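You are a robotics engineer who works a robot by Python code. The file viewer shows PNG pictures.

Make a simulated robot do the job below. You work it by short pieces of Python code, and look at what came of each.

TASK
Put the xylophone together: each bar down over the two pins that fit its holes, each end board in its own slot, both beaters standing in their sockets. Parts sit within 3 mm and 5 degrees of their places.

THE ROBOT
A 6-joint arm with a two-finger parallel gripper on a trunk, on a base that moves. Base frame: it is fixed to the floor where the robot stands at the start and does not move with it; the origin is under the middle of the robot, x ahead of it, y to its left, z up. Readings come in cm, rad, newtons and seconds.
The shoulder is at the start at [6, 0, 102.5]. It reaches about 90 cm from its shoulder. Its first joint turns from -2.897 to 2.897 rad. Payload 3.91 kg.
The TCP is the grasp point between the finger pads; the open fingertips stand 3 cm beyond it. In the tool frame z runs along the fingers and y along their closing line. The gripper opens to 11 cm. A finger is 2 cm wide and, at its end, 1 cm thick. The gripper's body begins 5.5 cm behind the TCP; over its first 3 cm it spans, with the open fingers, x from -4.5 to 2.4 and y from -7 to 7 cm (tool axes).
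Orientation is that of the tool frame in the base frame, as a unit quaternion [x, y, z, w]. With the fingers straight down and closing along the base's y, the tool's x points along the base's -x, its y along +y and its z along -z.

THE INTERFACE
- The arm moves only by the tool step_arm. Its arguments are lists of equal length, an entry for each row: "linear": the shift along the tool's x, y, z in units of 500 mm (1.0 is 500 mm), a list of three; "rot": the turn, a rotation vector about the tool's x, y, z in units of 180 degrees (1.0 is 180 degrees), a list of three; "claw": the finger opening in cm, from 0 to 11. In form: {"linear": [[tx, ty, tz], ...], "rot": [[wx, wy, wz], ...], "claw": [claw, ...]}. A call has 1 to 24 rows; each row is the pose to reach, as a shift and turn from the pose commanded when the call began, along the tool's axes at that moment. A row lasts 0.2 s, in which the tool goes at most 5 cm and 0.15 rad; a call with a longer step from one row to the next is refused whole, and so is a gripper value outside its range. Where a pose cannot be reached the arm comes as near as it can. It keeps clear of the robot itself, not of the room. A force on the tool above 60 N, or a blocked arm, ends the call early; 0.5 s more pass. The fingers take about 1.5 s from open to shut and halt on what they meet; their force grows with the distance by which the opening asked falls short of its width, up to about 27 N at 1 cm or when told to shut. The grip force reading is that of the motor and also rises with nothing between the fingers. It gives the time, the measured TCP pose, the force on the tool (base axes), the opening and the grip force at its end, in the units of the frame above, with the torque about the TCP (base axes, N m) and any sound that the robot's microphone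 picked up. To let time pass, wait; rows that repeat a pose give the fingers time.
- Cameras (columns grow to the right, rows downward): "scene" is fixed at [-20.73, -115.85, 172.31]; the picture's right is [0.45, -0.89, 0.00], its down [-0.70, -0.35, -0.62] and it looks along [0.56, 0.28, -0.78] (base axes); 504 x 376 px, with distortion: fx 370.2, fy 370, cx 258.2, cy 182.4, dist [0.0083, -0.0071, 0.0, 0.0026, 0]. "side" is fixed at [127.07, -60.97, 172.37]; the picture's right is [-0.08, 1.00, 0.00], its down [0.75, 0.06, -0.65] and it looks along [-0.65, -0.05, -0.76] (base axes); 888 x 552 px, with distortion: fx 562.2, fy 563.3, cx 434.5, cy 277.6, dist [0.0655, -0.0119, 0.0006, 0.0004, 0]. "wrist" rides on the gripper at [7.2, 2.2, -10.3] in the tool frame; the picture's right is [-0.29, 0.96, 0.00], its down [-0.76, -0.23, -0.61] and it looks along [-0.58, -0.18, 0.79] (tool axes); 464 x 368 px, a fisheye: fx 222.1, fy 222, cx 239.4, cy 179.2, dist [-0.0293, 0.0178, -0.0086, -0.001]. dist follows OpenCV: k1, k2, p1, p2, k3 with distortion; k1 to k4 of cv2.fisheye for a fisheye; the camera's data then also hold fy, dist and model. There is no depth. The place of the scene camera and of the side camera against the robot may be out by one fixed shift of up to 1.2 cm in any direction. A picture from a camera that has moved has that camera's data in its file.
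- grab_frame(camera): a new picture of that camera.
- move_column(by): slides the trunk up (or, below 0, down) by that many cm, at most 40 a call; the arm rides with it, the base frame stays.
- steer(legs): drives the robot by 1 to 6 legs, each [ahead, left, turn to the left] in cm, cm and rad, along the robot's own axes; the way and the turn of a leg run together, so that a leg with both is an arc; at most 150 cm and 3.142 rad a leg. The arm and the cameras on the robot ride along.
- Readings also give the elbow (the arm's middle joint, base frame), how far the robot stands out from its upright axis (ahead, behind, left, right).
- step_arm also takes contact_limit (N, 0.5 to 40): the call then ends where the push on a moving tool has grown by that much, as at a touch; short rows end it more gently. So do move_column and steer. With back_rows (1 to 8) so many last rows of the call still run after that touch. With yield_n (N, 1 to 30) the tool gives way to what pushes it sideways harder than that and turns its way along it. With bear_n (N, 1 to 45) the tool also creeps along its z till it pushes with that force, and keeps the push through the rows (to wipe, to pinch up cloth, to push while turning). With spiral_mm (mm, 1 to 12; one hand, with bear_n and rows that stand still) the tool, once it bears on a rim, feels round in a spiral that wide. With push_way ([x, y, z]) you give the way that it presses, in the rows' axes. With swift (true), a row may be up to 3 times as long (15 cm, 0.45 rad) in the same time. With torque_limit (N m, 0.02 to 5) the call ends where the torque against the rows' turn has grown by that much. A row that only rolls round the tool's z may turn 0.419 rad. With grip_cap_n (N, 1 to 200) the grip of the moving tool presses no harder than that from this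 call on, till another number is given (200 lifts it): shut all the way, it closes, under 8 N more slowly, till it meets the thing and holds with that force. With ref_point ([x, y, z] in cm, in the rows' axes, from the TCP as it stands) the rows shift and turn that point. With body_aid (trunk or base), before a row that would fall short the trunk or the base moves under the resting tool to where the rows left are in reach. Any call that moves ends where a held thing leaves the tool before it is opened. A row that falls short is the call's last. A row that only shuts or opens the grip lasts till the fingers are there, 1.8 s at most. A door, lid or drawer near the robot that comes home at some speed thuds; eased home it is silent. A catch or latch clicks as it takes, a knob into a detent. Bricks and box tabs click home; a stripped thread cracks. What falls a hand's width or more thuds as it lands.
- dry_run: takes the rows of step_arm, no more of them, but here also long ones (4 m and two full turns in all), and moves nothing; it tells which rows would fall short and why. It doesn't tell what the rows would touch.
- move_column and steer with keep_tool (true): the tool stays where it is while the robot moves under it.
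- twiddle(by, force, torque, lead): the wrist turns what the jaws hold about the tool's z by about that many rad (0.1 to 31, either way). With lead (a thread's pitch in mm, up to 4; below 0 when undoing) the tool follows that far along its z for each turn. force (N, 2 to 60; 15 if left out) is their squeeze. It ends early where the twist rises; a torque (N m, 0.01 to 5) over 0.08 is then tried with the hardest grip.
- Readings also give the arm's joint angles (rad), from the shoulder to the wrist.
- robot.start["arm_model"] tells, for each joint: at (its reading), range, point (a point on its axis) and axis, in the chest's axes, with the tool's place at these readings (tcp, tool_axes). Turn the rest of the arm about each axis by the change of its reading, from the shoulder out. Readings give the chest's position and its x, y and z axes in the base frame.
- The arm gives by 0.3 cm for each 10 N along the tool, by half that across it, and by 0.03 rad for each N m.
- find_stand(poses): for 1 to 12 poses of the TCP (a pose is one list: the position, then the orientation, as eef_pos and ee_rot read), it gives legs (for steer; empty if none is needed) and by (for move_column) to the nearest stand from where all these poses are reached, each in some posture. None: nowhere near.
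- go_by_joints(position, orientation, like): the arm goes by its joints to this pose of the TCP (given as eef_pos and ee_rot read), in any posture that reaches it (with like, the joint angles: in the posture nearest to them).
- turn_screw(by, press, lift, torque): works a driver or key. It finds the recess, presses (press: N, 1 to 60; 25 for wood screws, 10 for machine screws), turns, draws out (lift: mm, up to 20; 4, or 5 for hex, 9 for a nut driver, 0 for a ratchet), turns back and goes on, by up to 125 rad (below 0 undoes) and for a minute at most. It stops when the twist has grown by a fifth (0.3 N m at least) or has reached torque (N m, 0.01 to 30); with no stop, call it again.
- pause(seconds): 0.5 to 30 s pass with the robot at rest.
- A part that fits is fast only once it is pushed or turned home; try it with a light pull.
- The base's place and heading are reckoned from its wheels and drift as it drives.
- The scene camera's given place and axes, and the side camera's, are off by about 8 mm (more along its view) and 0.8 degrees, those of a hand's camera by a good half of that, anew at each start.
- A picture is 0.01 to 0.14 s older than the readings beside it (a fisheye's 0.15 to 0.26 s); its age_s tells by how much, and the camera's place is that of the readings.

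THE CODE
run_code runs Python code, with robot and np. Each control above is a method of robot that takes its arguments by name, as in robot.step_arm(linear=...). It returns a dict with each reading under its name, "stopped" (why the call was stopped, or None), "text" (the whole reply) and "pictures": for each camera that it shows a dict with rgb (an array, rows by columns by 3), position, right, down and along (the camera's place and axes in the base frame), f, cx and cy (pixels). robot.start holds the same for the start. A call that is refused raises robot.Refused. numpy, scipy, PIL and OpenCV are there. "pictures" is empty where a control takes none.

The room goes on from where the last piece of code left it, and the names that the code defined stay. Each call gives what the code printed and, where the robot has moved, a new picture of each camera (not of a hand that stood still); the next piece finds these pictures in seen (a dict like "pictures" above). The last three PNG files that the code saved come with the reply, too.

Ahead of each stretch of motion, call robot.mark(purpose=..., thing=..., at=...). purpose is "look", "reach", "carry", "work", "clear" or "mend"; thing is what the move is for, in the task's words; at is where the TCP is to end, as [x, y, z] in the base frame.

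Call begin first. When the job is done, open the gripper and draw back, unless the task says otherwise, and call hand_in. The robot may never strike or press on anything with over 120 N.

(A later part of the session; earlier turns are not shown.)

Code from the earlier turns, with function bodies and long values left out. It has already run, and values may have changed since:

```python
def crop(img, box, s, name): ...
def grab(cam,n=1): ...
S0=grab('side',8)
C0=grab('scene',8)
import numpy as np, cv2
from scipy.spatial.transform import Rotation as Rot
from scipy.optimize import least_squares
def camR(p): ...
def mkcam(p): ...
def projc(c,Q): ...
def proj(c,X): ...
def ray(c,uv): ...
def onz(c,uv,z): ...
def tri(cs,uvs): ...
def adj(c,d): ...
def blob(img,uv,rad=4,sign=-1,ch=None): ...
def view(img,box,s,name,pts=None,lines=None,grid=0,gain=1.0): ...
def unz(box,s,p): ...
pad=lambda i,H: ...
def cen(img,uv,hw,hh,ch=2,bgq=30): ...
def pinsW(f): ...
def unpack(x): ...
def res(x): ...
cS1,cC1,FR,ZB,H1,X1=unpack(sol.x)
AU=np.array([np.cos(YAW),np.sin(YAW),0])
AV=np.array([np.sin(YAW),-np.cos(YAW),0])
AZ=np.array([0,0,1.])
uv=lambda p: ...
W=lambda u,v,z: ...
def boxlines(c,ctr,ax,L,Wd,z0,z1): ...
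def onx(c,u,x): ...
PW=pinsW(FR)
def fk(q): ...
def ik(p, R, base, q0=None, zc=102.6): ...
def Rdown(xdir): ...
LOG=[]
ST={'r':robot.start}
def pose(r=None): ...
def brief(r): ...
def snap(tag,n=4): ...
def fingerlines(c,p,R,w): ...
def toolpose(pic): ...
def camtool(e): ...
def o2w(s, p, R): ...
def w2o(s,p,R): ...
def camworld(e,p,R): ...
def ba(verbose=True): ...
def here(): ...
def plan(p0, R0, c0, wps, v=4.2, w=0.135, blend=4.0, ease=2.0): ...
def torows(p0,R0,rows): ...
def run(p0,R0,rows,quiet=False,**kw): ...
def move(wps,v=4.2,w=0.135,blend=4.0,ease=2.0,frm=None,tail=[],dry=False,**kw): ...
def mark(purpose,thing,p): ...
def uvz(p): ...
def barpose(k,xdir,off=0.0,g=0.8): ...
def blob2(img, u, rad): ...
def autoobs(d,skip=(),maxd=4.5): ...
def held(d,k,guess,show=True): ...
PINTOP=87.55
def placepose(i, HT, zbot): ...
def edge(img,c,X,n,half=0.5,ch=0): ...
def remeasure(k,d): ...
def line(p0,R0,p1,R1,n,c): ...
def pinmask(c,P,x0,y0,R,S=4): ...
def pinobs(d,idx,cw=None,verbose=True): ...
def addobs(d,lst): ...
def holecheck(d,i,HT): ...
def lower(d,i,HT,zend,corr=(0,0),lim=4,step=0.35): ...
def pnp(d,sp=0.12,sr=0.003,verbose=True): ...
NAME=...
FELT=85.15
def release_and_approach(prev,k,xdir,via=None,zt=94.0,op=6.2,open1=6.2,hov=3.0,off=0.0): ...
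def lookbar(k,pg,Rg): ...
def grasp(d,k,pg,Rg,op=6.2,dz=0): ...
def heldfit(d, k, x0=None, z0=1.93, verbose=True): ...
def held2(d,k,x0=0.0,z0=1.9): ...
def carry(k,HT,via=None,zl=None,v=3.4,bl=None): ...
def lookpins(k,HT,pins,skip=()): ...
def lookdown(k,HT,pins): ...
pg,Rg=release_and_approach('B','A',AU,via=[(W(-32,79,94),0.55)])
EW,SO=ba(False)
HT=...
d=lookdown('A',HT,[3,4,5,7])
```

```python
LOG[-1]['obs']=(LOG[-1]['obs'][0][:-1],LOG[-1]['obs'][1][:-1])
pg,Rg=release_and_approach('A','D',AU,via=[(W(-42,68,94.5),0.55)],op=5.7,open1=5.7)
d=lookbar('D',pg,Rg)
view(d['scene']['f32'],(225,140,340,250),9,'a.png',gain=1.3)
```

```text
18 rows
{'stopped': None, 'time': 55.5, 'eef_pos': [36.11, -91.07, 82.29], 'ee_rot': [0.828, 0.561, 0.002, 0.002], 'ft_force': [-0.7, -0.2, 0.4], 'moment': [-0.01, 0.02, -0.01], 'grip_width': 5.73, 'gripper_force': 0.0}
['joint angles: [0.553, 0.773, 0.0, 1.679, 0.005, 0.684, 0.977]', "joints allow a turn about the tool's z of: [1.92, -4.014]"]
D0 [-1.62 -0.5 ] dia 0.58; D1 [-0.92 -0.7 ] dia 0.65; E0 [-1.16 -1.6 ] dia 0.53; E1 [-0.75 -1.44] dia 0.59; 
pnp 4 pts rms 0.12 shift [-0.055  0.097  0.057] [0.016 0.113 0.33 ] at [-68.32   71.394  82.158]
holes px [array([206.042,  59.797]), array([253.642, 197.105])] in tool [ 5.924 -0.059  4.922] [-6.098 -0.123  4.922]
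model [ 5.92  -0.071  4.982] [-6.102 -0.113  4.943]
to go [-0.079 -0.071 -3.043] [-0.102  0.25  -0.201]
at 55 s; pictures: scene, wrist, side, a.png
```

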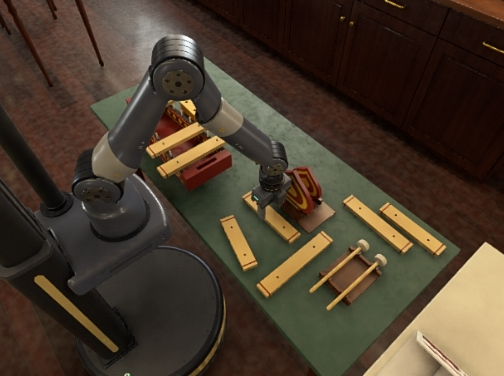

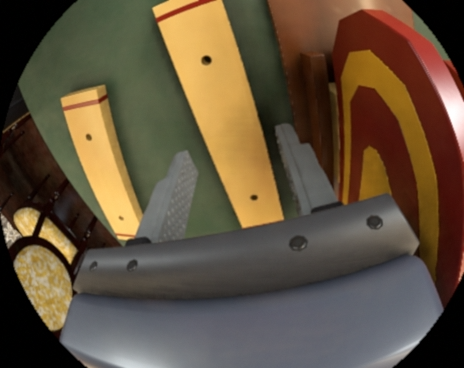

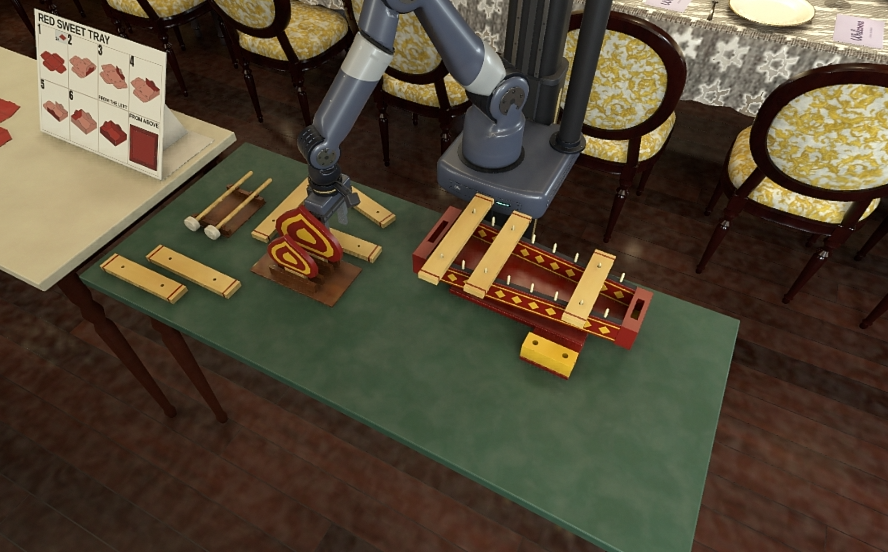

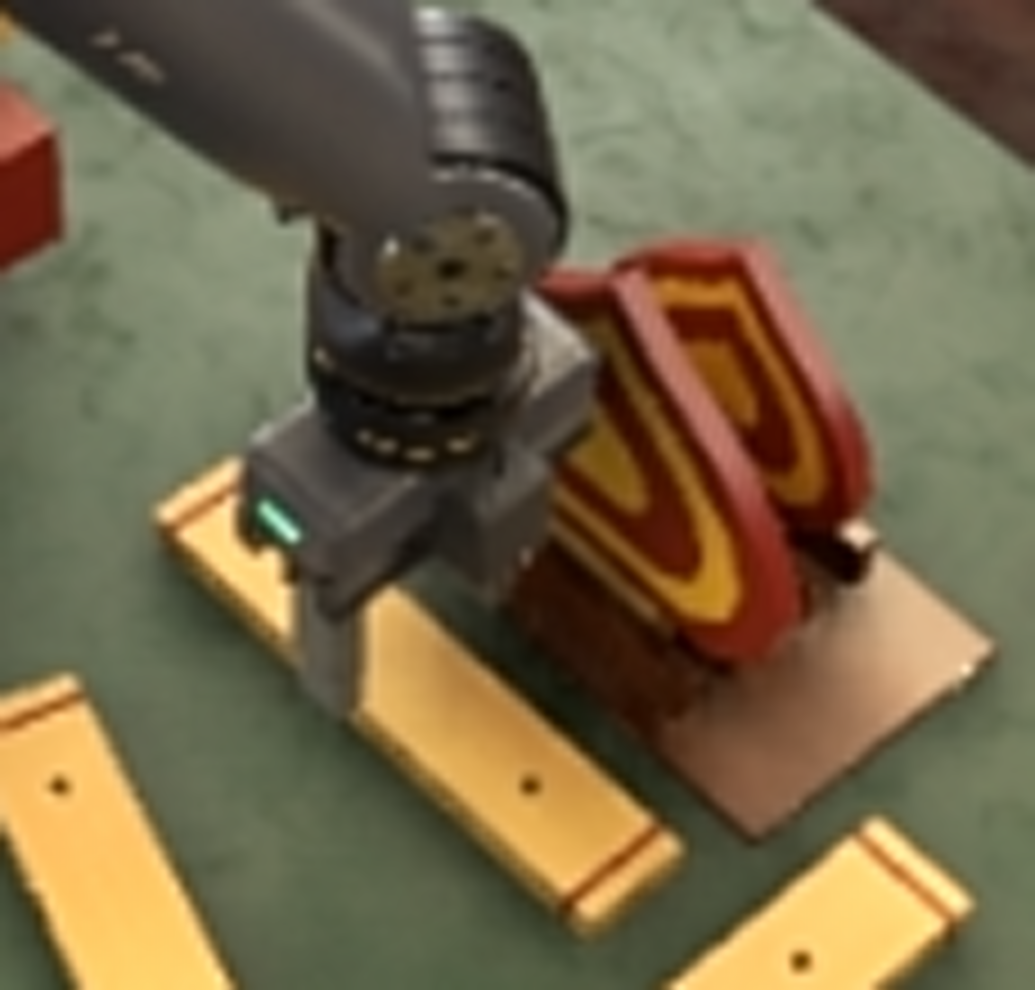

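```python
d=grasp(d,'D',pg,Rg,op=5.7,dz=0.02)
HT=held2(d,'D')
if 4.0<ST['r']['grip_width']<4.25 and HT[0,2]<2.1:
    r=carry('D',HT,zl=94,via=[(W(-46,67,94.2),0.42)],bl=[3,8,2],v=3.8)
    if not r['stopped']: d,HT=lookpins('D',HT,[1,3,5,7,11,13,15],skip='EFGH')
```

```text
5 rows
{'stopped': None, 'time': 57.8, 'eef_pos': [36.07, -91.35, 79.21], 'ee_rot': [0.828, 0.56, -0.003, 0.0], 'ft_force': [-0.7, 0.2, -0.6], 'moment': [-0.01, -0.02, 0.0], 'grip_width': 4.13, 'gripper_force': 26.6}
['joint angles: [0.552, 0.848, 0.0, 1.67, -0.01, 0.623, 0.991]', "joints allow a turn about the tool's z of: [1.92, -4.014]"]
E0 [-1.32 -0.62] dia 0.5; E1 [-1.28 -0.43] dia 0.57; 
pnp 2 pts rms 0.06 shift [-0.068  0.123  0.009] [-0.023  0.015  0.046] at [-68.579  71.398  79.123]
holes px [array([196.918,  61.644]), None] tool [ 6.212 -0.015  1.9  ] [-5.81  -0.045  1.9  ]
21 rows
{'stopped': None, 'time': 62.5, 'eef_pos': [50.12, -45.31, 91.48], 'ee_rot': [0.212, 0.977, 0.0, 0.0], 'ft_force': [0.7, -0.1, -1.2], 'moment': [0.0, -0.01, -0.01], 'grip_width': 4.13, 'gripper_force': 26.5}
['joint angles: [-0.693, 0.517, 0.0, 1.744, 0.003, 0.88, 0.703]', "joints allow a turn about the tool's z of: [2.269, -3.665]"]
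holes px [array([196.772,  61.895]), array([255.899, 220.699])] tool [ 6.202 -0.026  1.898] [-5.82  -0.033  1.898]

pin 1 [0.5 0.5] 0.82; pin 3 [-0.25  0.5 ] 0.99; pin 5 [-0.5  0.5] 0.93; pin 7 [-0.5   0.25] 0.84; pin 11 [ 0.  -0.5] 0.48; pin 13 [0.25 1.25] 0.53; pin 15 [-0.5 -1. ] 0.31; 
pnp 4 pts rms 0.12 shift [ 0.036 -0.032  0.027] [-0.027  0.028 -0.055] at [-20.91   64.891  91.289]
wrist: hole-pin (u,v), z [array([ 0.074, -0.094]), array([ 0.038, -0.125])] [89.403 89.379]
  scene 0 px [-0.06 -0.38] hole-pin [ 0.25 -0.02]
  side 1 px [ 0.11 -0.2 ] hole-pin [ 0.038 -0.182]
  scene 1 px [-0.09 -0.3 ] hole-pin [ 0.194 -0.066]
at 62 s; pictures: scene, wrist, side, a.png
```

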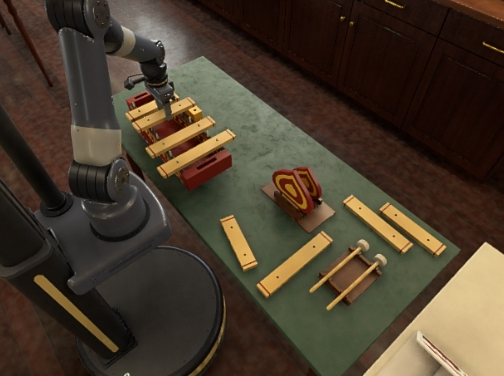

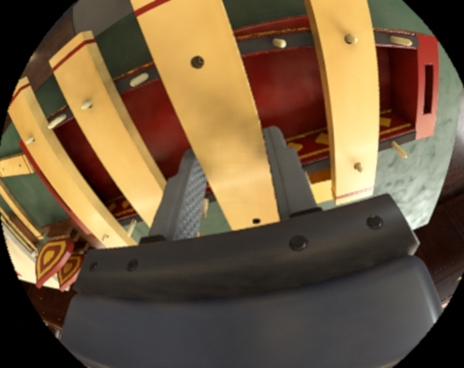

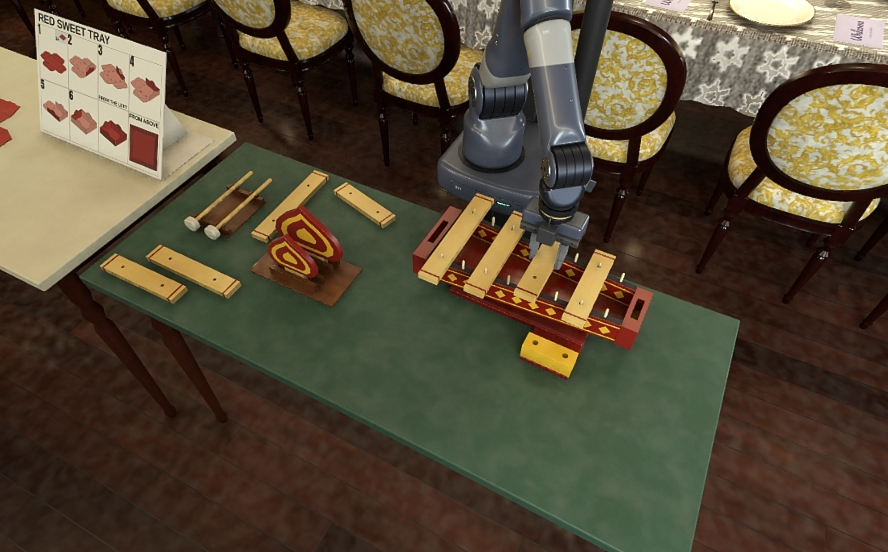

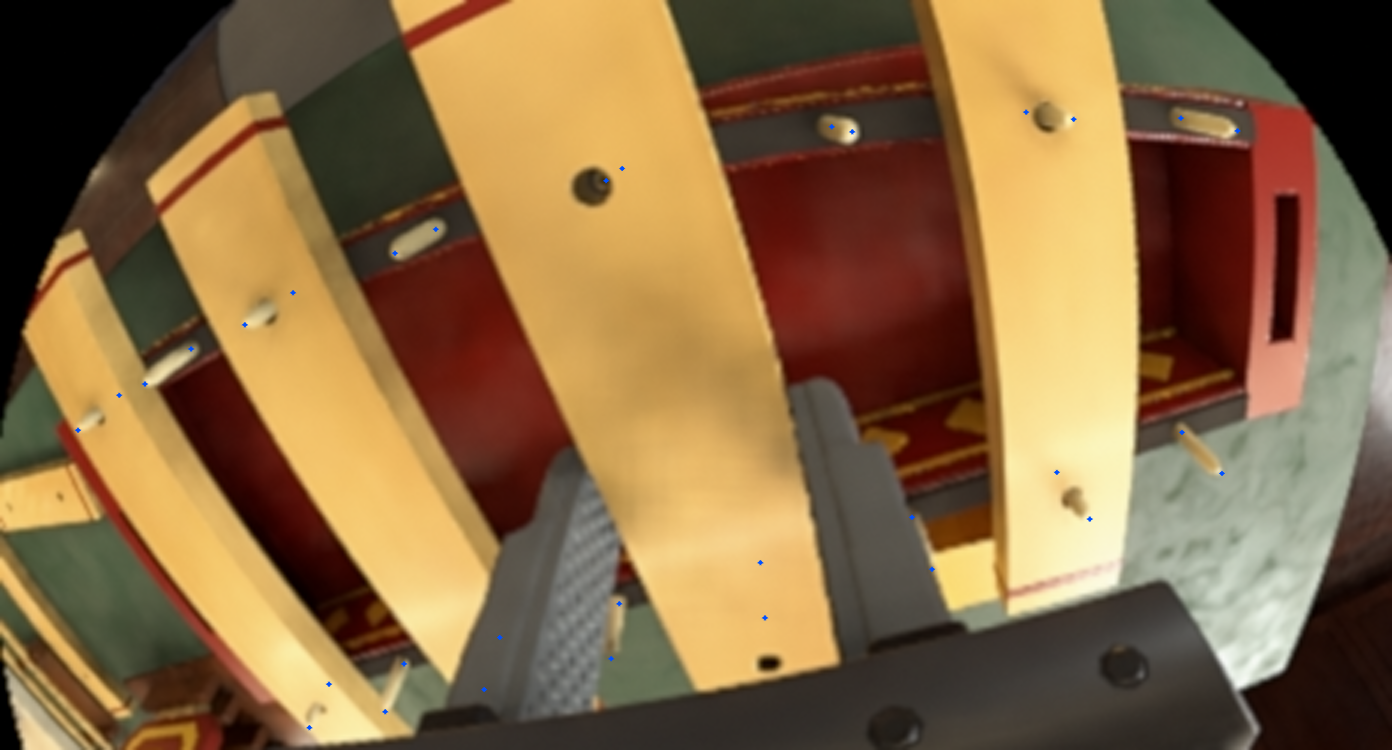

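```python
r=lower(d,4,HT,FELT-0.3,corr=(-0.02,0.01))
d=lookdown('D',HT,[3,5,7])
```

```text
13 rows
{'stopped': "stopped in row 13: the force on the tool changed by as much as was asked; the commanded pose now lies on the row's line, as far along as the tool got", 'time': 65.8, 'eef_pos': [50.02, -45.38, 88.49], 'ee_rot': [0.212, 0.977, -0.004, 0.002], 'ft_force': [0.4, 0.4, -0.8], 'moment': [0.02, 0.01, 0.0], 'grip_width': 4.13, 'gripper_force': 27.2}
['joint angles: [-0.695, 0.579, 0.0, 1.763, -0.01, 0.798, 0.714]', "joints allow a turn about the tool's z of: [2.269, -3.665]", "stopped in row 13: the force on the tool changed by as much as was asked; the commanded pose now lies on the row's line, as far along as the tool got"]

pin 3 [0.   2.75] 0.95; pin 5 [-0.25  3.  ] 0.91; 
pnp 2 pts rms 0.02 shift [ 0.058 -0.149 -0.035] [ 0.005 -0.002  0.009] at [-20.934  65.018  88.34 ]
bar top [86.415 86.467]
at 66 s; pictures: scene, wrist, side, a.png, b.png
```

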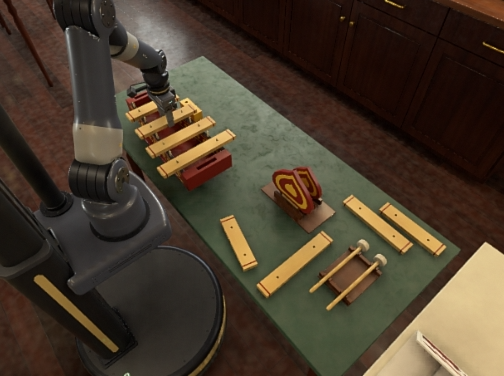

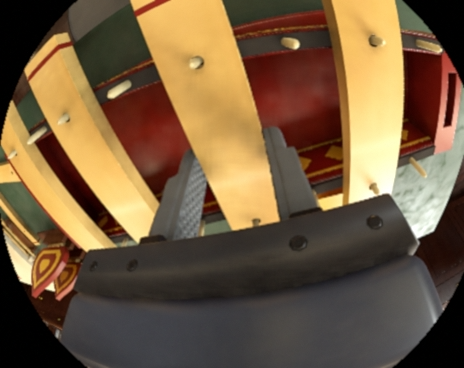

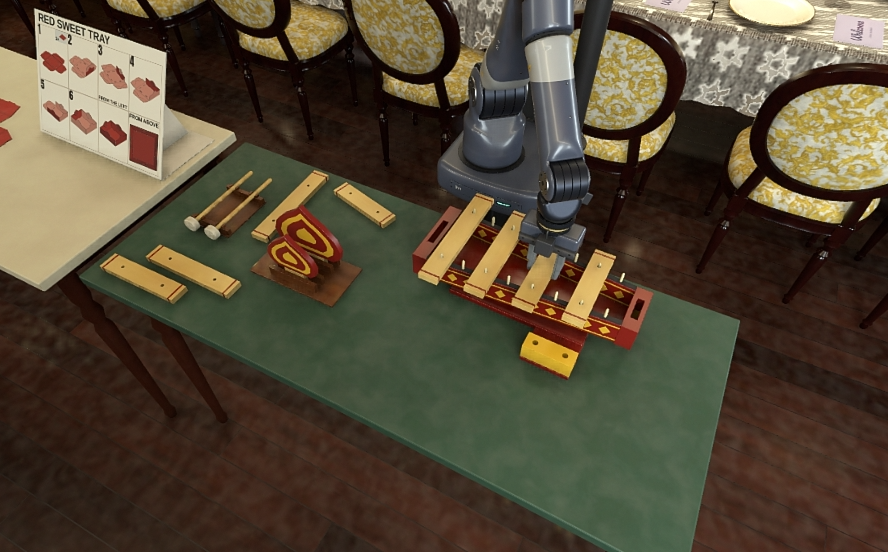

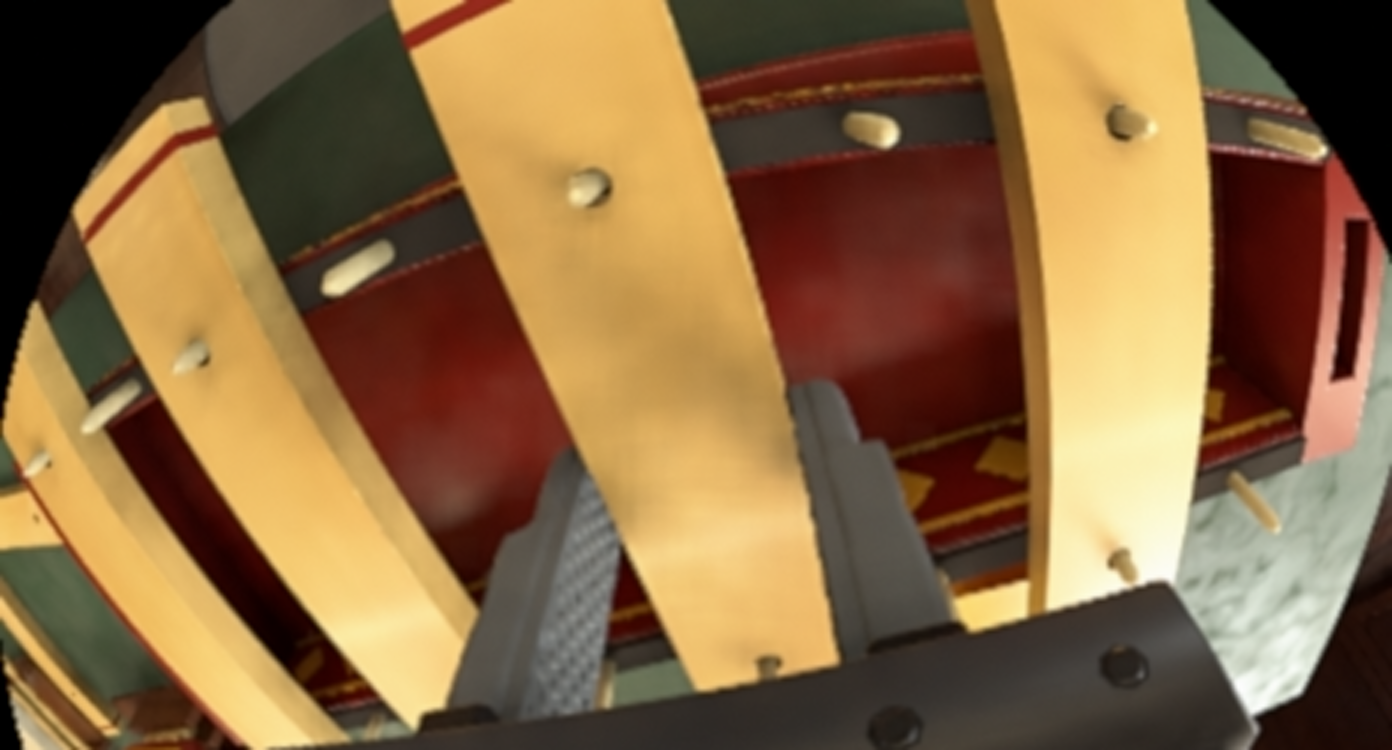

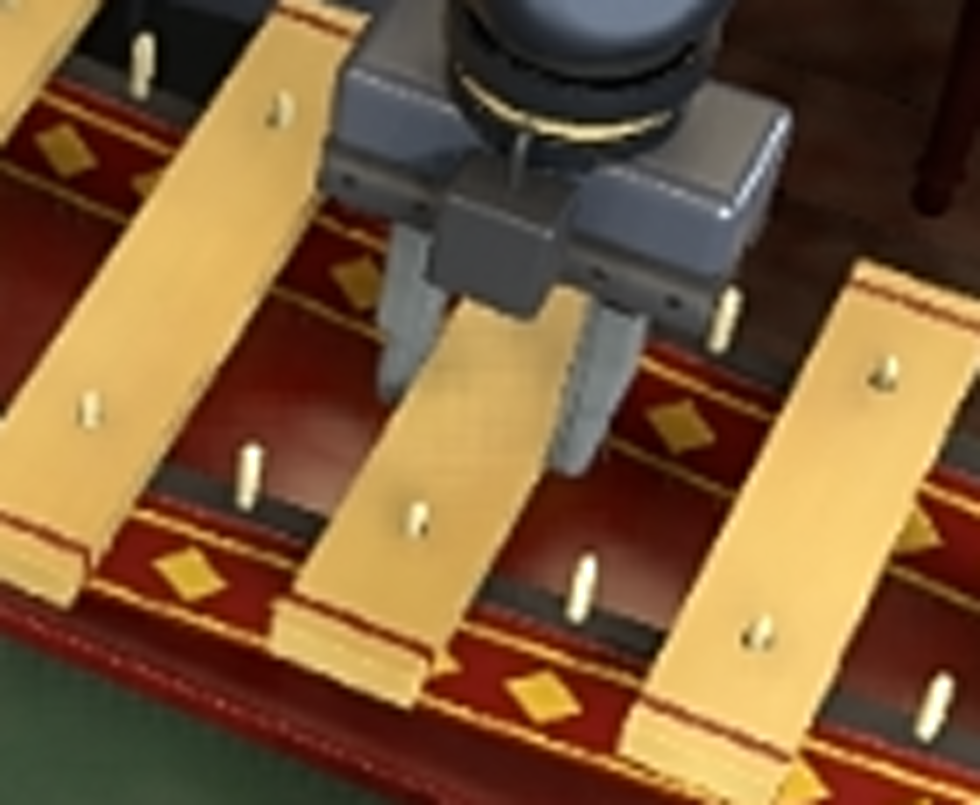

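```python
pg,Rg=release_and_approach('D','E',AU,via=[(W(-46,65,94.5),0.55)],op=6.0,open1=6.0)
d=lookbar('E',pg,Rg)
```

```text
18 rows
{'stopped': None, 'time': 71.0, 'eef_pos': [23.97, -86.85, 82.04], 'ee_rot': [0.901, 0.434, -0.001, 0.002], 'ft_force': [-0.4, 0.3, -0.9], 'moment': [0.0, 0.0, -0.03], 'grip_width': 6.03, 'gripper_force': 0.0}
['joint angles: [0.782, 0.641, 0.0, 1.997, -0.002, 0.503, 1.047]', "joints allow a turn about the tool's z of: [1.92, -4.014]"]
F1 [ 0.2  -1.01] dia 0.45; E0 [-0.61 -1.52] dia 0.61; E1 [-1.32 -1.53] dia 0.66; 
pnp 3 pts rms 0.12 shift [-0.128  0.011  0.038] [ 0.025  0.075 -0.101] at [-69.633  58.598  82.026]
holes px [array([205.251,  74.159]), array([246.886, 188.373])] in tool [ 5.026 -0.415  4.87 ] [-4.906 -0.417  4.87 ]
model [ 5.034 -0.398  4.828] [-4.898 -0.424  4.834]
to go [ 0.163 -0.379 -2.911] [ 0.057  0.01  -0.147]
at 71 s; pictures: scene, wrist, side
```

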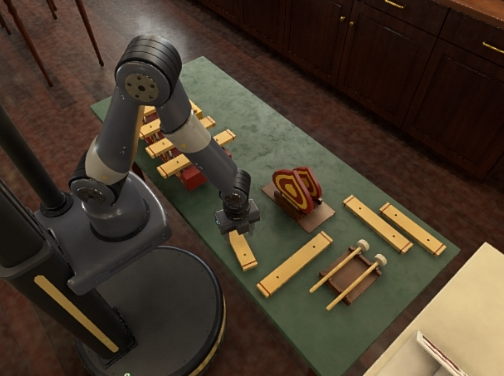

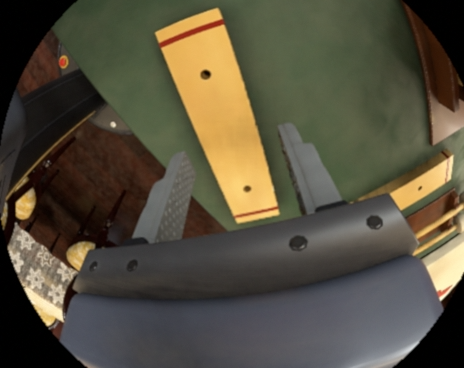

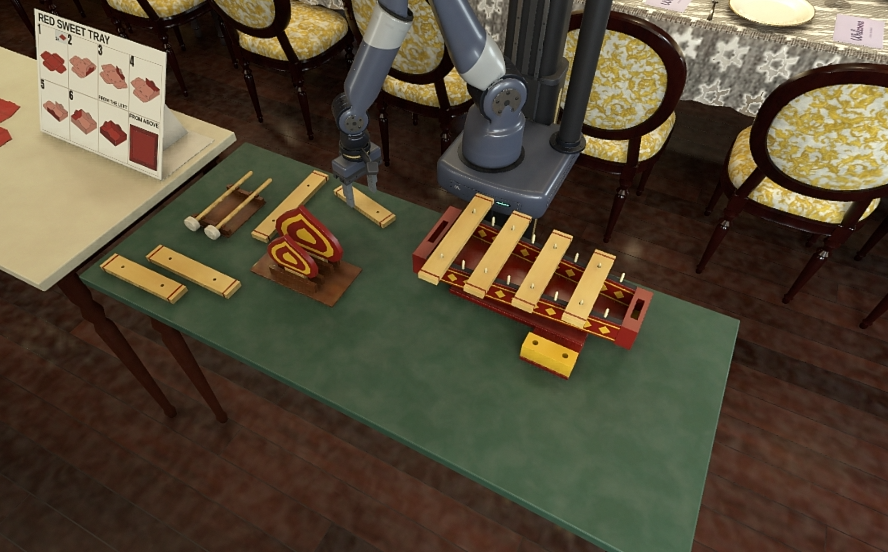

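```python
d=grasp(d,'E',pg,Rg,op=6.0,dz=-0.02)
HT=held2(d,'E')
if 4.0<ST['r']['grip_width']<4.25 and HT[0,2]<2.1:
    r=carry('E',HT,zl=94,via=[(W(-42,65,94.2),0.45)],bl=[4,8,2],v=4.2)
    if not r['stopped']: d,HT=lookpins('E',HT,[1,3,5,11,13],skip='FGH')
```

```text
5 rows
{'stopped': None, 'time': 73.2, 'eef_pos': [23.86, -86.55, 79.08], 'ee_rot': [0.902, 0.433, -0.001, 0.002], 'ft_force': [-0.6, -0.3, 0.5], 'moment': [-0.16, 0.13, -0.07], 'grip_width': 4.12, 'gripper_force': 26.9}
['joint angles: [0.784, 0.73, 0.0, 2.004, -0.003, 0.407, 1.047]', "joints allow a turn about the tool's z of: [1.92, -4.014]"]
F1 [0.21 0.11] dia 0.44; 
pnp 1 pts rms 0.0 shift [ 0.003 -0.012 -0.018] [ 0.013  0.006 -0.005] at [-69.365  58.185  79.04 ]
holes px [array([204.885,  84.673]), array([253.483, 214.731])] tool [ 4.908 -0.032  1.828] [-5.024 -0.033  1.828]
23 rows
{'stopped': None, 'time': 78.7, 'eef_pos': [55.82, -32.21, 91.42], 'ee_rot': [0.214, 0.977, 0.003, 0.002], 'ft_force': [-0.1, -0.3, -0.6], 'moment': [0.02, -0.02, -0.01], 'grip_width': 4.12, 'gripper_force': 26.7}
['joint angles: [-0.915, 0.733, 0.0, 1.363, 0.003, 1.04, 0.927]', "joints allow a turn about the tool's z of: [2.094, -3.84]"]
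holes px [array([204.767,  85.203]), array([253.521, 214.786])] tool [ 4.878 -0.052  1.849] [-5.053 -0.036  1.849]

pin 3 [-0.25  0.25] 0.64; pin 5 [-1.25  0.75] 0.93; pin 11 [-1.25  1.  ] 0.51; pin 13 [-0.75  3.75] 0.36; 
pnp 1 pts rms 0.03 shift [ 0.083  0.006 -0.068] [ 0.025 -0.026 -0.012] at [-6.609 64.874 91.307]
wrist: hole-pin (u,v), z [array([-0.045,  0.143]), array([-0.091,  0.172])] [89.452 89.463]
  scene 0 px [-0.47 -0.37] hole-pin [0.245 0.111]
  side 1 px [ 1.02 -1.03] hole-pin [-0.003 -0.147]
  scene 1 px [-0.46 -0.56] hole-pin [0.302 0.204]
at 79 s; pictures: scene, wrist, side, a.png
```

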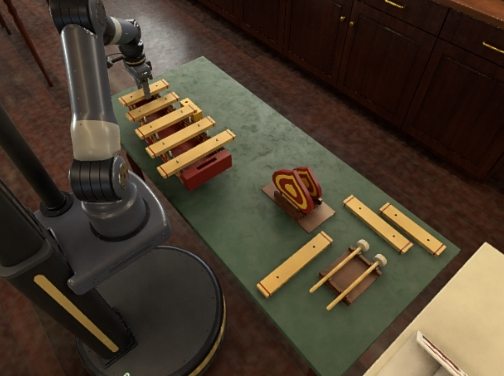

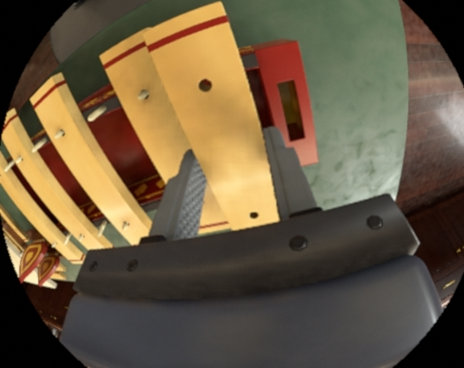

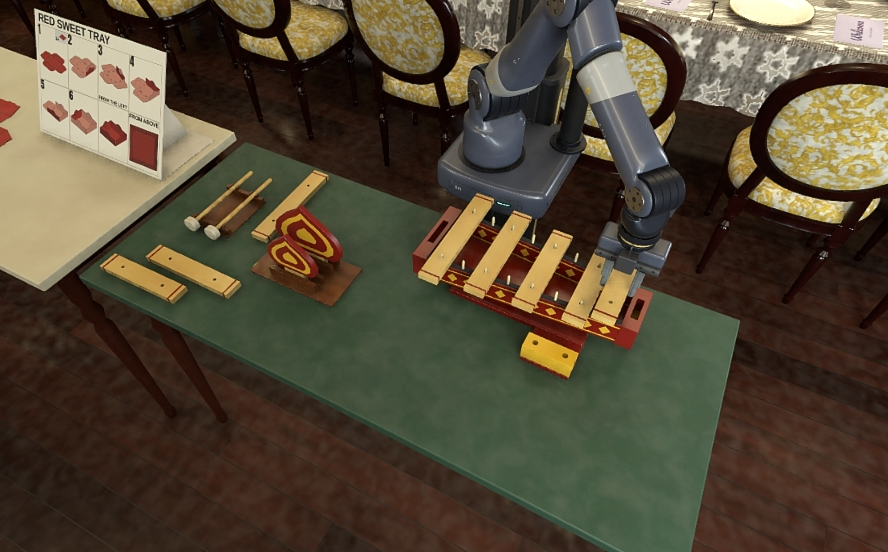

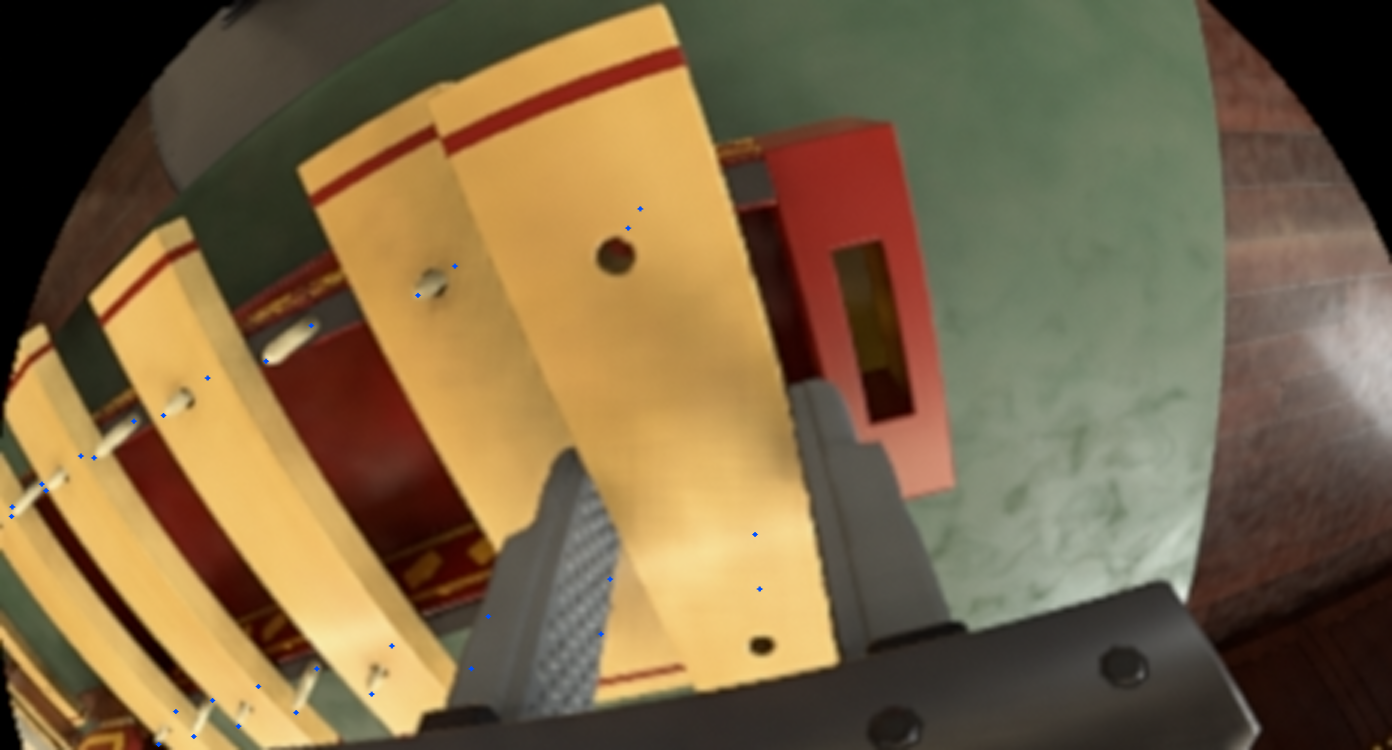

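```python
def quadfit(img,c,rect,z,half=0.3,ch=0,minc=25):
    u0,u1,v0,v1=rect; C=np.array([[u0,v0],[u1,v0],[u1,v1],[u0,v1]]); ctr=C.mean(0); g=img[...,ch].astype(np.float32)
    for it in range(2):
        lines=[]
        for a,b in zip(C,np.roll(C,-1,0)):
            t=(b-a)/np.linalg.norm(b-a); n=np.array([t[1],-t[0]]); n*=np.sign(n@((a+b)/2-ctr)); L=np.linalg.norm(b-a); pts=[]
            for s in np.linspace(0.3,L-0.3,9):
                ss=np.arange(-half,half,0.01); q=a+t*s+ss[:,None]*n; U=proj(c,q[:,:1]*AU+q[:,1:]*AV+AZ*z).astype(np.float32)
                pr=cv2.remap(g,U[:,0][None],U[:,1][None],cv2.INTER_CUBIC)[0]; lo,hi=pr[:8].mean(),pr[-8:].mean()
                if hi-lo<minc: continue
                pts.append((s,half-((pr-lo)/(hi-lo)).sum()*0.01))
            if len(pts)<3: return None
            pts=np.array(pts); k=np.polyfit(pts[:,0],pts[:,1],1) if L>3 else np.array([0,np.median(pts[:,1])])
            lines.append((a+n*k[1],t+n*k[0]))
        C2=[]
        for j in range(4):
            (p1,t1),(p2,t2)=lines[j-1],lines[j]; s=np.linalg.solve(np.c_[t1,-t2],p2-p1); C2.append(p1+t1*s[0])
        C=np.array(C2)
    return C,proj(c,C[:,:1]*AU+C[:,1:]*AV+AZ*z)
byt=lambda t:[L for L in LOG if L['tag']==t][-1]
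ss=[-2.4,-1.17,62.28,67.33]; bs=[-45.6,-44.45,61.29,68.33]
def slotcal(rect,tags):
    cams=[];U=[]
    for t in tags:
        L=byt(t); c=camworld(EW,*L['pose']); q=quadfit(L['wrist']['f32'],c,rect,84.85)
        if q is not None: print(t,q[0].ravel()); cams.append(c);U.append(q[1])
    for c,im in ((cS1,S0),(cC1,C0)):
        q=quadfit(im['f32'],c,rect,84.85,half=0.5)
        if q is not None: print('fixed',q[0].ravel()); cams.append(c);U.append(q[1])
    X=np.array([tri(cams,[u[j] for u in U])[0] for j in range(4)]); print(np.array([uvz(x) for x in X])); return X
SSX=slotcal(ss,['overA','downA','overD']); BSX=slotcal(bs,['overC2','downC'])
```

```text
overA [-2.515 62.246 -1.216 62.246 -1.205 67.33  -2.512 67.33 ]
downA [-2.503 62.24  -1.203 62.24  -1.193 67.328 -2.513 67.328]
overD [-2.537 62.243 -1.293 62.243 -1.282 67.309 -2.551 67.309]
fixed [-2.462 62.222 -1.131 62.222 -1.142 67.34  -2.497 67.34 ]
fixed [-2.49  62.299 -1.211 62.299 -1.252 67.307 -2.375 67.307]
[[-2.498 62.254 84.847]
 [-1.183 62.26  84.818]
 [-1.177 67.342 84.805]
 [-2.504 67.316 84.862]]
overC2 [-45.582  61.226 -44.333  61.226 -44.363  68.308 -45.623  68.308]
downC [-45.536  61.213 -44.291  61.213 -44.324  68.293 -45.581  68.293]
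fixed [-45.679  61.233 -44.359  61.233 -44.324  68.374 -45.738  68.374]
fixed [-45.716  61.25  -44.47   61.25  -44.431  68.31  -45.694  68.31 ]
[[-45.668  61.236  84.794]
 [-44.391  61.234  84.793]
 [-44.379  68.328  84.803]
 [-45.695  68.34   84.803]]
at 79 s; pictures: none, as the robot has not moved
```

```python
ZS=84.82
ss=[-2.495,-1.19,62.25,67.33]; bs=[-45.66,-44.37,61.23,68.32]
def slotobs(d,rect):
    c=camworld(EW,*(d.get('pose') or o2w(SO[d['stand']],*toolpose(d['wrist'])))); q=quadfit(d['wrist']['f32'],c,rect,ZS)
    if q is None: return []
    u0,u1,v0,v1=rect; C=np.array([[u0,v0],[u1,v0],[u1,v1],[u0,v1]]); print('slot',(q[0]-C).ravel())
    if np.abs(q[0]-C).max()>0.4: return []
    return [(W(a,b,ZS),u) for (a,b),u in zip(C,q[1])]
def pnp_all(d,i,HT,use=(('scene',0),('scene',1),('side',1),('side',0)),sp=0.12,sr=0.003):
    p0,R0=o2w(SO[d['stand']],*toolpose(d['wrist'])); p,R=d['pose']; Hw=p+HT@R.T; fx=[]
    for nm,j in use:
        c=cS1 if nm=='side' else cC1; u=proj(c,Hw[j])[0]; g=d[nm]['f32'][...,0]
        pt=g[int(round(u[1]))-4:int(round(u[1]))+5,int(round(u[0]))-4:int(round(u[0]))+5]
        if np.percentile(pt,25)<150 or np.median(pt)-pt.min()<40: continue
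        fx.append((c,j,blob(d[nm]['f32'],u,2.6),nm))
    def f(n):
        p=p0+n[:3]; R=Rot.from_rotvec(n[3:]).as_matrix()@R0
        q=proj(camworld(EW,p,R),d['obs'][0])-d['obs'][1]
        return np.r_[q.ravel()/0.35,np.array([(proj(c,p+R@HT[j])[0]-u)/0.2 for c,j,u,_ in fx]).ravel(),n[:3]/sp,n[3:]/sr]
    s=least_squares(f,np.zeros(6),loss='soft_l1',x_scale='jac'); n=s.x
    d['pose']=p,R=(p0+n[:3],Rot.from_rotvec(n[3:]).as_matrix()@R0); Hw=p+HT@R.T
    print('all: res',s.fun[:-6].round(1),[(a[3],a[1]) for a in fx],'shift',uvz(n[:3]),np.degrees(n[3:]))
    print('hole-pin',[(uv(Hw[j])-uv(PW[i+8*j])).round(3) for j in (0,1)],Hw[:,2])
addobs(d,slotobs(d,ss)); pnp(d); holecheck(d,7,HT); pnp_all(d,7,HT)
view(d['side']['f32'],(585,240,665,335),10,'b.png',gain=1.1,pts=proj(cS1,d['pose'][0]+HT@d['pose'][1].T))
```

```text
slot [-0.081 -0.037 -0.047 -0.037 -0.072 -0.042 -0.085 -0.042]
pnp 5 pts rms 0.16 shift [ 0.147  0.017 -0.005] [ 0.01  -0.005 -0.043] at [-6.545 64.885 91.37 ]
wrist: hole-pin (u,v), z [array([0.02 , 0.154]), array([-0.031,  0.182])] [89.516 89.524]
  scene 0 px [-0.36 -0.12] hole-pin [0.16  0.087]
  side 1 px [ 0.64 -0.99] hole-pin [-0.001 -0.094]
  scene 1 px [-0.37 -0.33] hole-pin [0.221 0.173]
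all: res [ 0.4  1.1 -1.3  1.5 -0.8 -0.4 -0.  -0.6  1.7 -0.1  0.8  0.1  0.7  0.6 -1.8  2. ] [('scene', 0), ('scene', 1), ('side', 1)] shift [ 0.149 -0.05   0.086] [-0.081 -0.208  0.005]
hole-pin [array([0.018, 0.094]), array([-0.025,  0.123])] [89.588 89.635]
at 79 s; pictures: b.png
```

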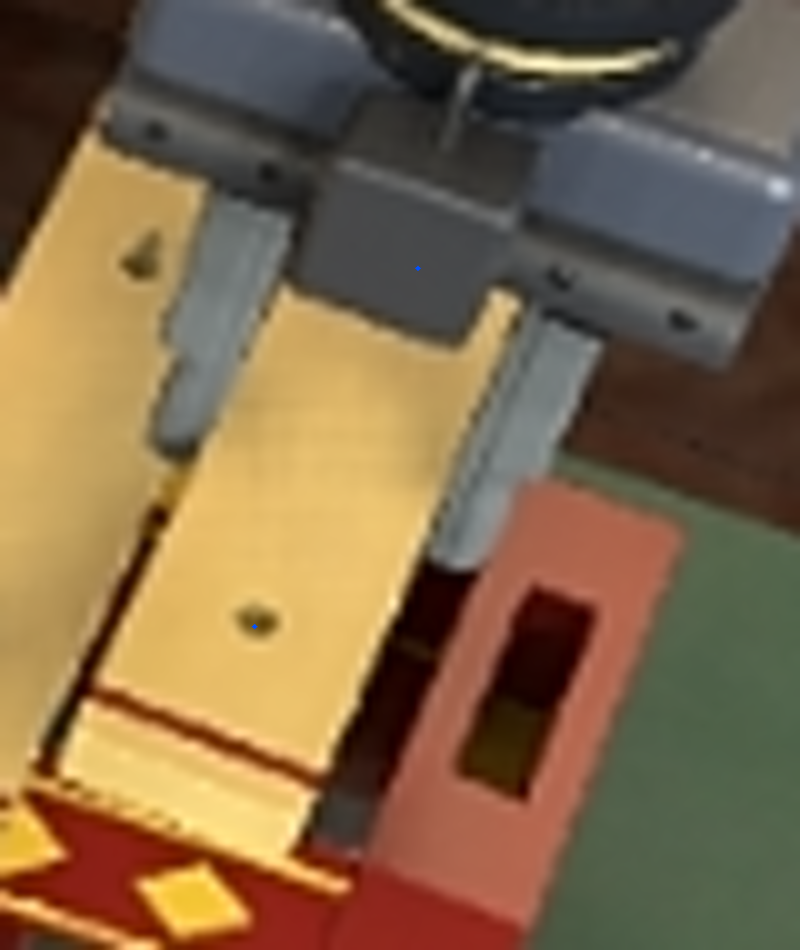

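```python
def lower2(d,i,HT,corr=(0,0),lim=4):
    p,R=d['pose']; pt,Rt=placepose(i,HT,PINTOP+0.3); pt=pt+W(corr[0],corr[1],0)
    pe=pt.copy(); pe[2]=86.43+3+0.13
    rows=line(p,R,pt,Rt,2,0)+line(pt,Rt,pe,Rt,int(np.ceil((pt[2]-pe[2])/0.22)),0)
    return run(p,R,rows,contact_limit=lim)
r=lower2(d,7,HT,corr=(-0.01,0.02))
d=snap('downE'); addobs(d,pinobs(d,[3,5])+slotobs(d,ss)); p,R=pnp(d); print('bar top',(p+HT@R.T)[:,2])
view(d['wrist']['f32'],(0,0,464,250),3,'a.png')
view(d['side']['f32'],(560,240,665,345),9,'b.png',gain=1.1)
```

```text
9 rows
{'stopped': None, 'time': 80.9, 'eef_pos': [55.81, -32.1, 89.68], 'ee_rot': [0.21, 0.978, -0.001, -0.002], 'ft_force': [0.7, 0.0, -0.8], 'moment': [-0.03, 0.01, -0.05], 'grip_width': 4.12, 'gripper_force': 27.0}
['joint angles: [-0.916, 0.768, 0.0, 1.367, 0.002, 1.012, 0.922]', "joints allow a turn about the tool's z of: [2.094, -3.84]"]
pin 3 [1.75 1.  ] 0.58; pin 5 [2.75 0.75] 0.82; 
slot [0.078 0.139 0.115 0.139 0.114 0.162 0.108 0.162]
pnp 5 pts rms 0.19 shift [-0.1   -0.15   0.049] [-0.064  0.231 -0.016] at [-6.628 64.759 89.669]
bar top [87.859 87.78 ]
at 81 s; pictures: scene, wrist, side, a.png, b.png
```

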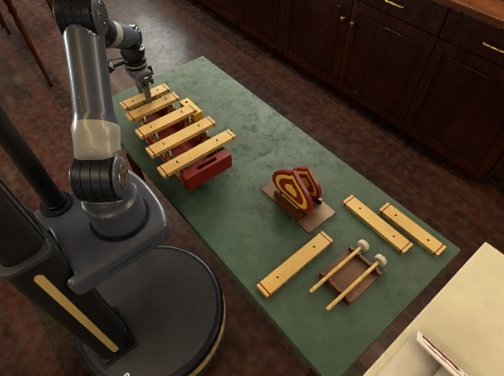

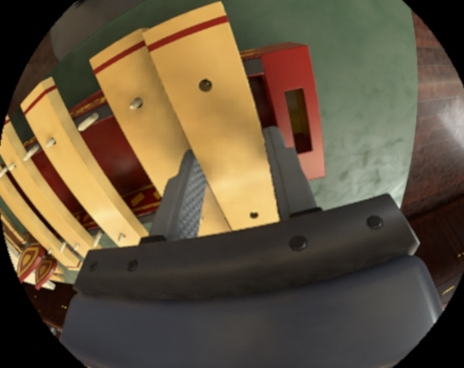

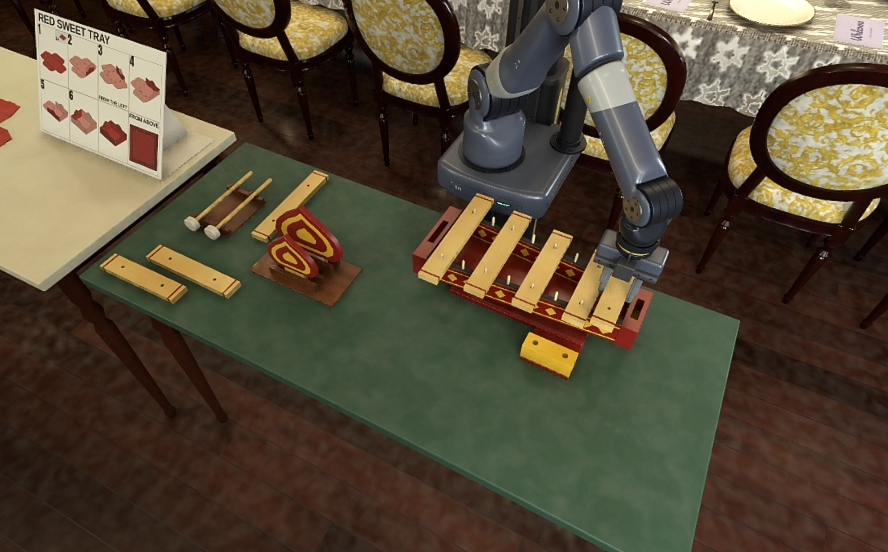

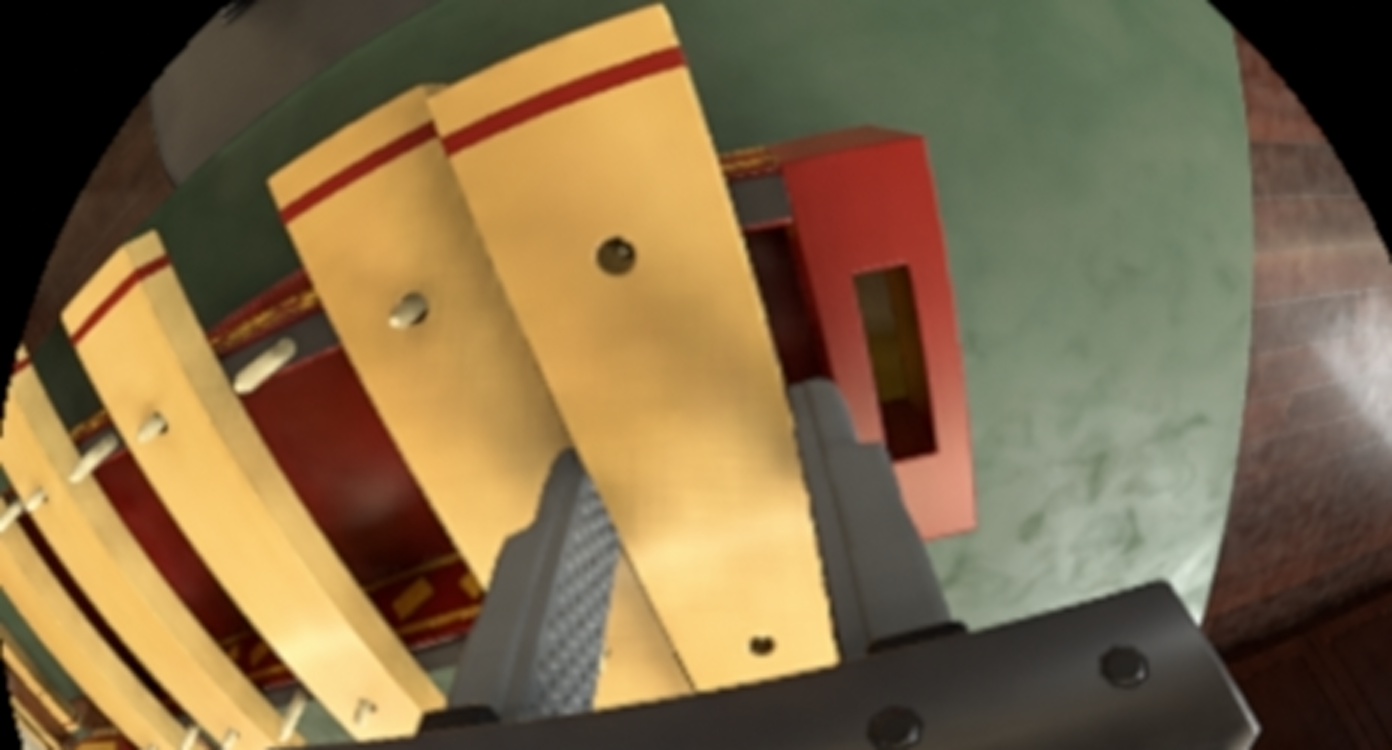

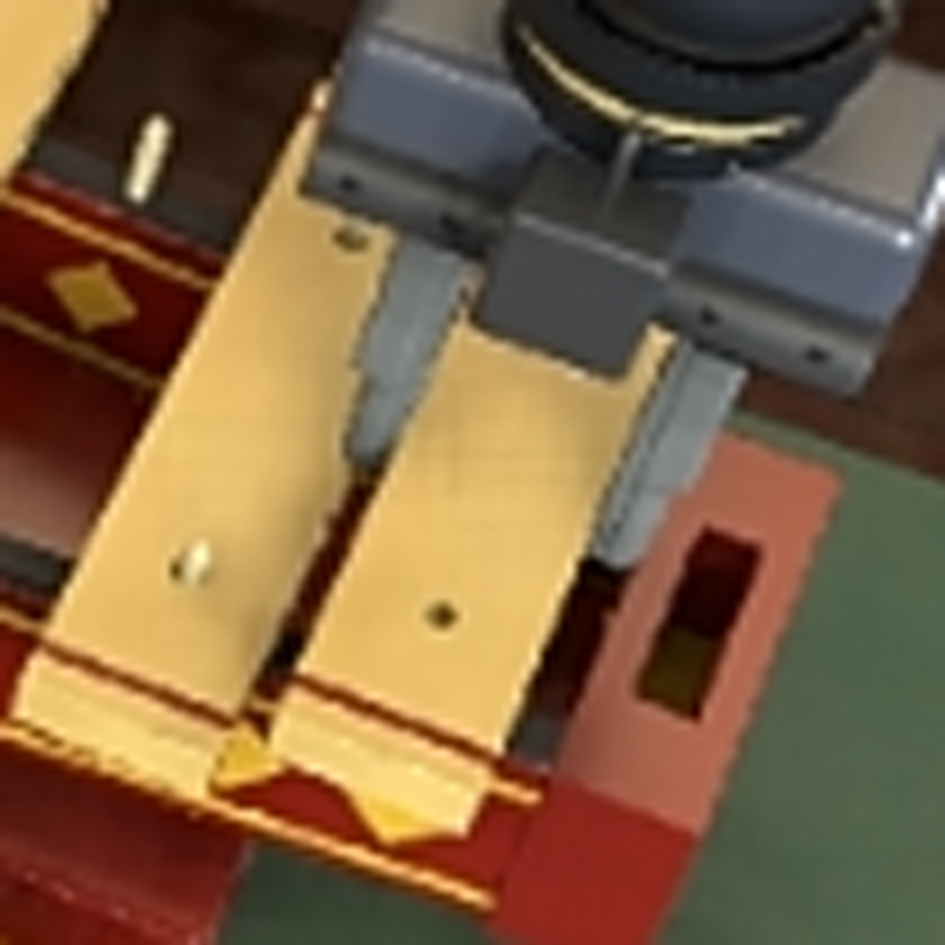

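```python
p,R=d['pose']; up=p.copy(); up[2]=94
mark('clear',NAME['E'],up)
run(p,R,[(p,R,5.4)])
d=snap('relE'); addobs(d,pinobs(d,[3,5])+slotobs(d,ss)); p,R=pnp(d)
view(d['wrist']['f32'],(0,0,464,250),3,'a.png')
view(d['side']['f32'],(560,240,665,345),9,'b.png',gain=1.1)
```

```text
1 rows
{'stopped': None, 'time': 81.4, 'eef_pos': [55.88, -32.09, 89.66], 'ee_rot': [0.21, 0.978, -0.002, -0.002], 'ft_force': [0.3, 1.3, 1.7], 'moment': [-0.05, 0.01, 0.06], 'grip_width': 5.4, 'gripper_force': 0.2}
['mean force: [0.55, 0.13, 0.86]', 'joint angles: [-0.918, 0.768, 0.0, 1.365, 0.0, 1.012, 0.923]', "joints allow a turn about the tool's z of: [2.094, -3.84]"]
pin 3 [-0.75  1.5 ] 0.56; pin 5 [-1.   1.5] 0.86; 
pnp 1 pts rms 0.03 shift [ 0.081 -0.047 -0.077] [ 0.024 -0.02  -0.026] at [-6.449 64.709 89.522]
at 81 s; pictures: scene, wrist, side, a.png, b.png
```

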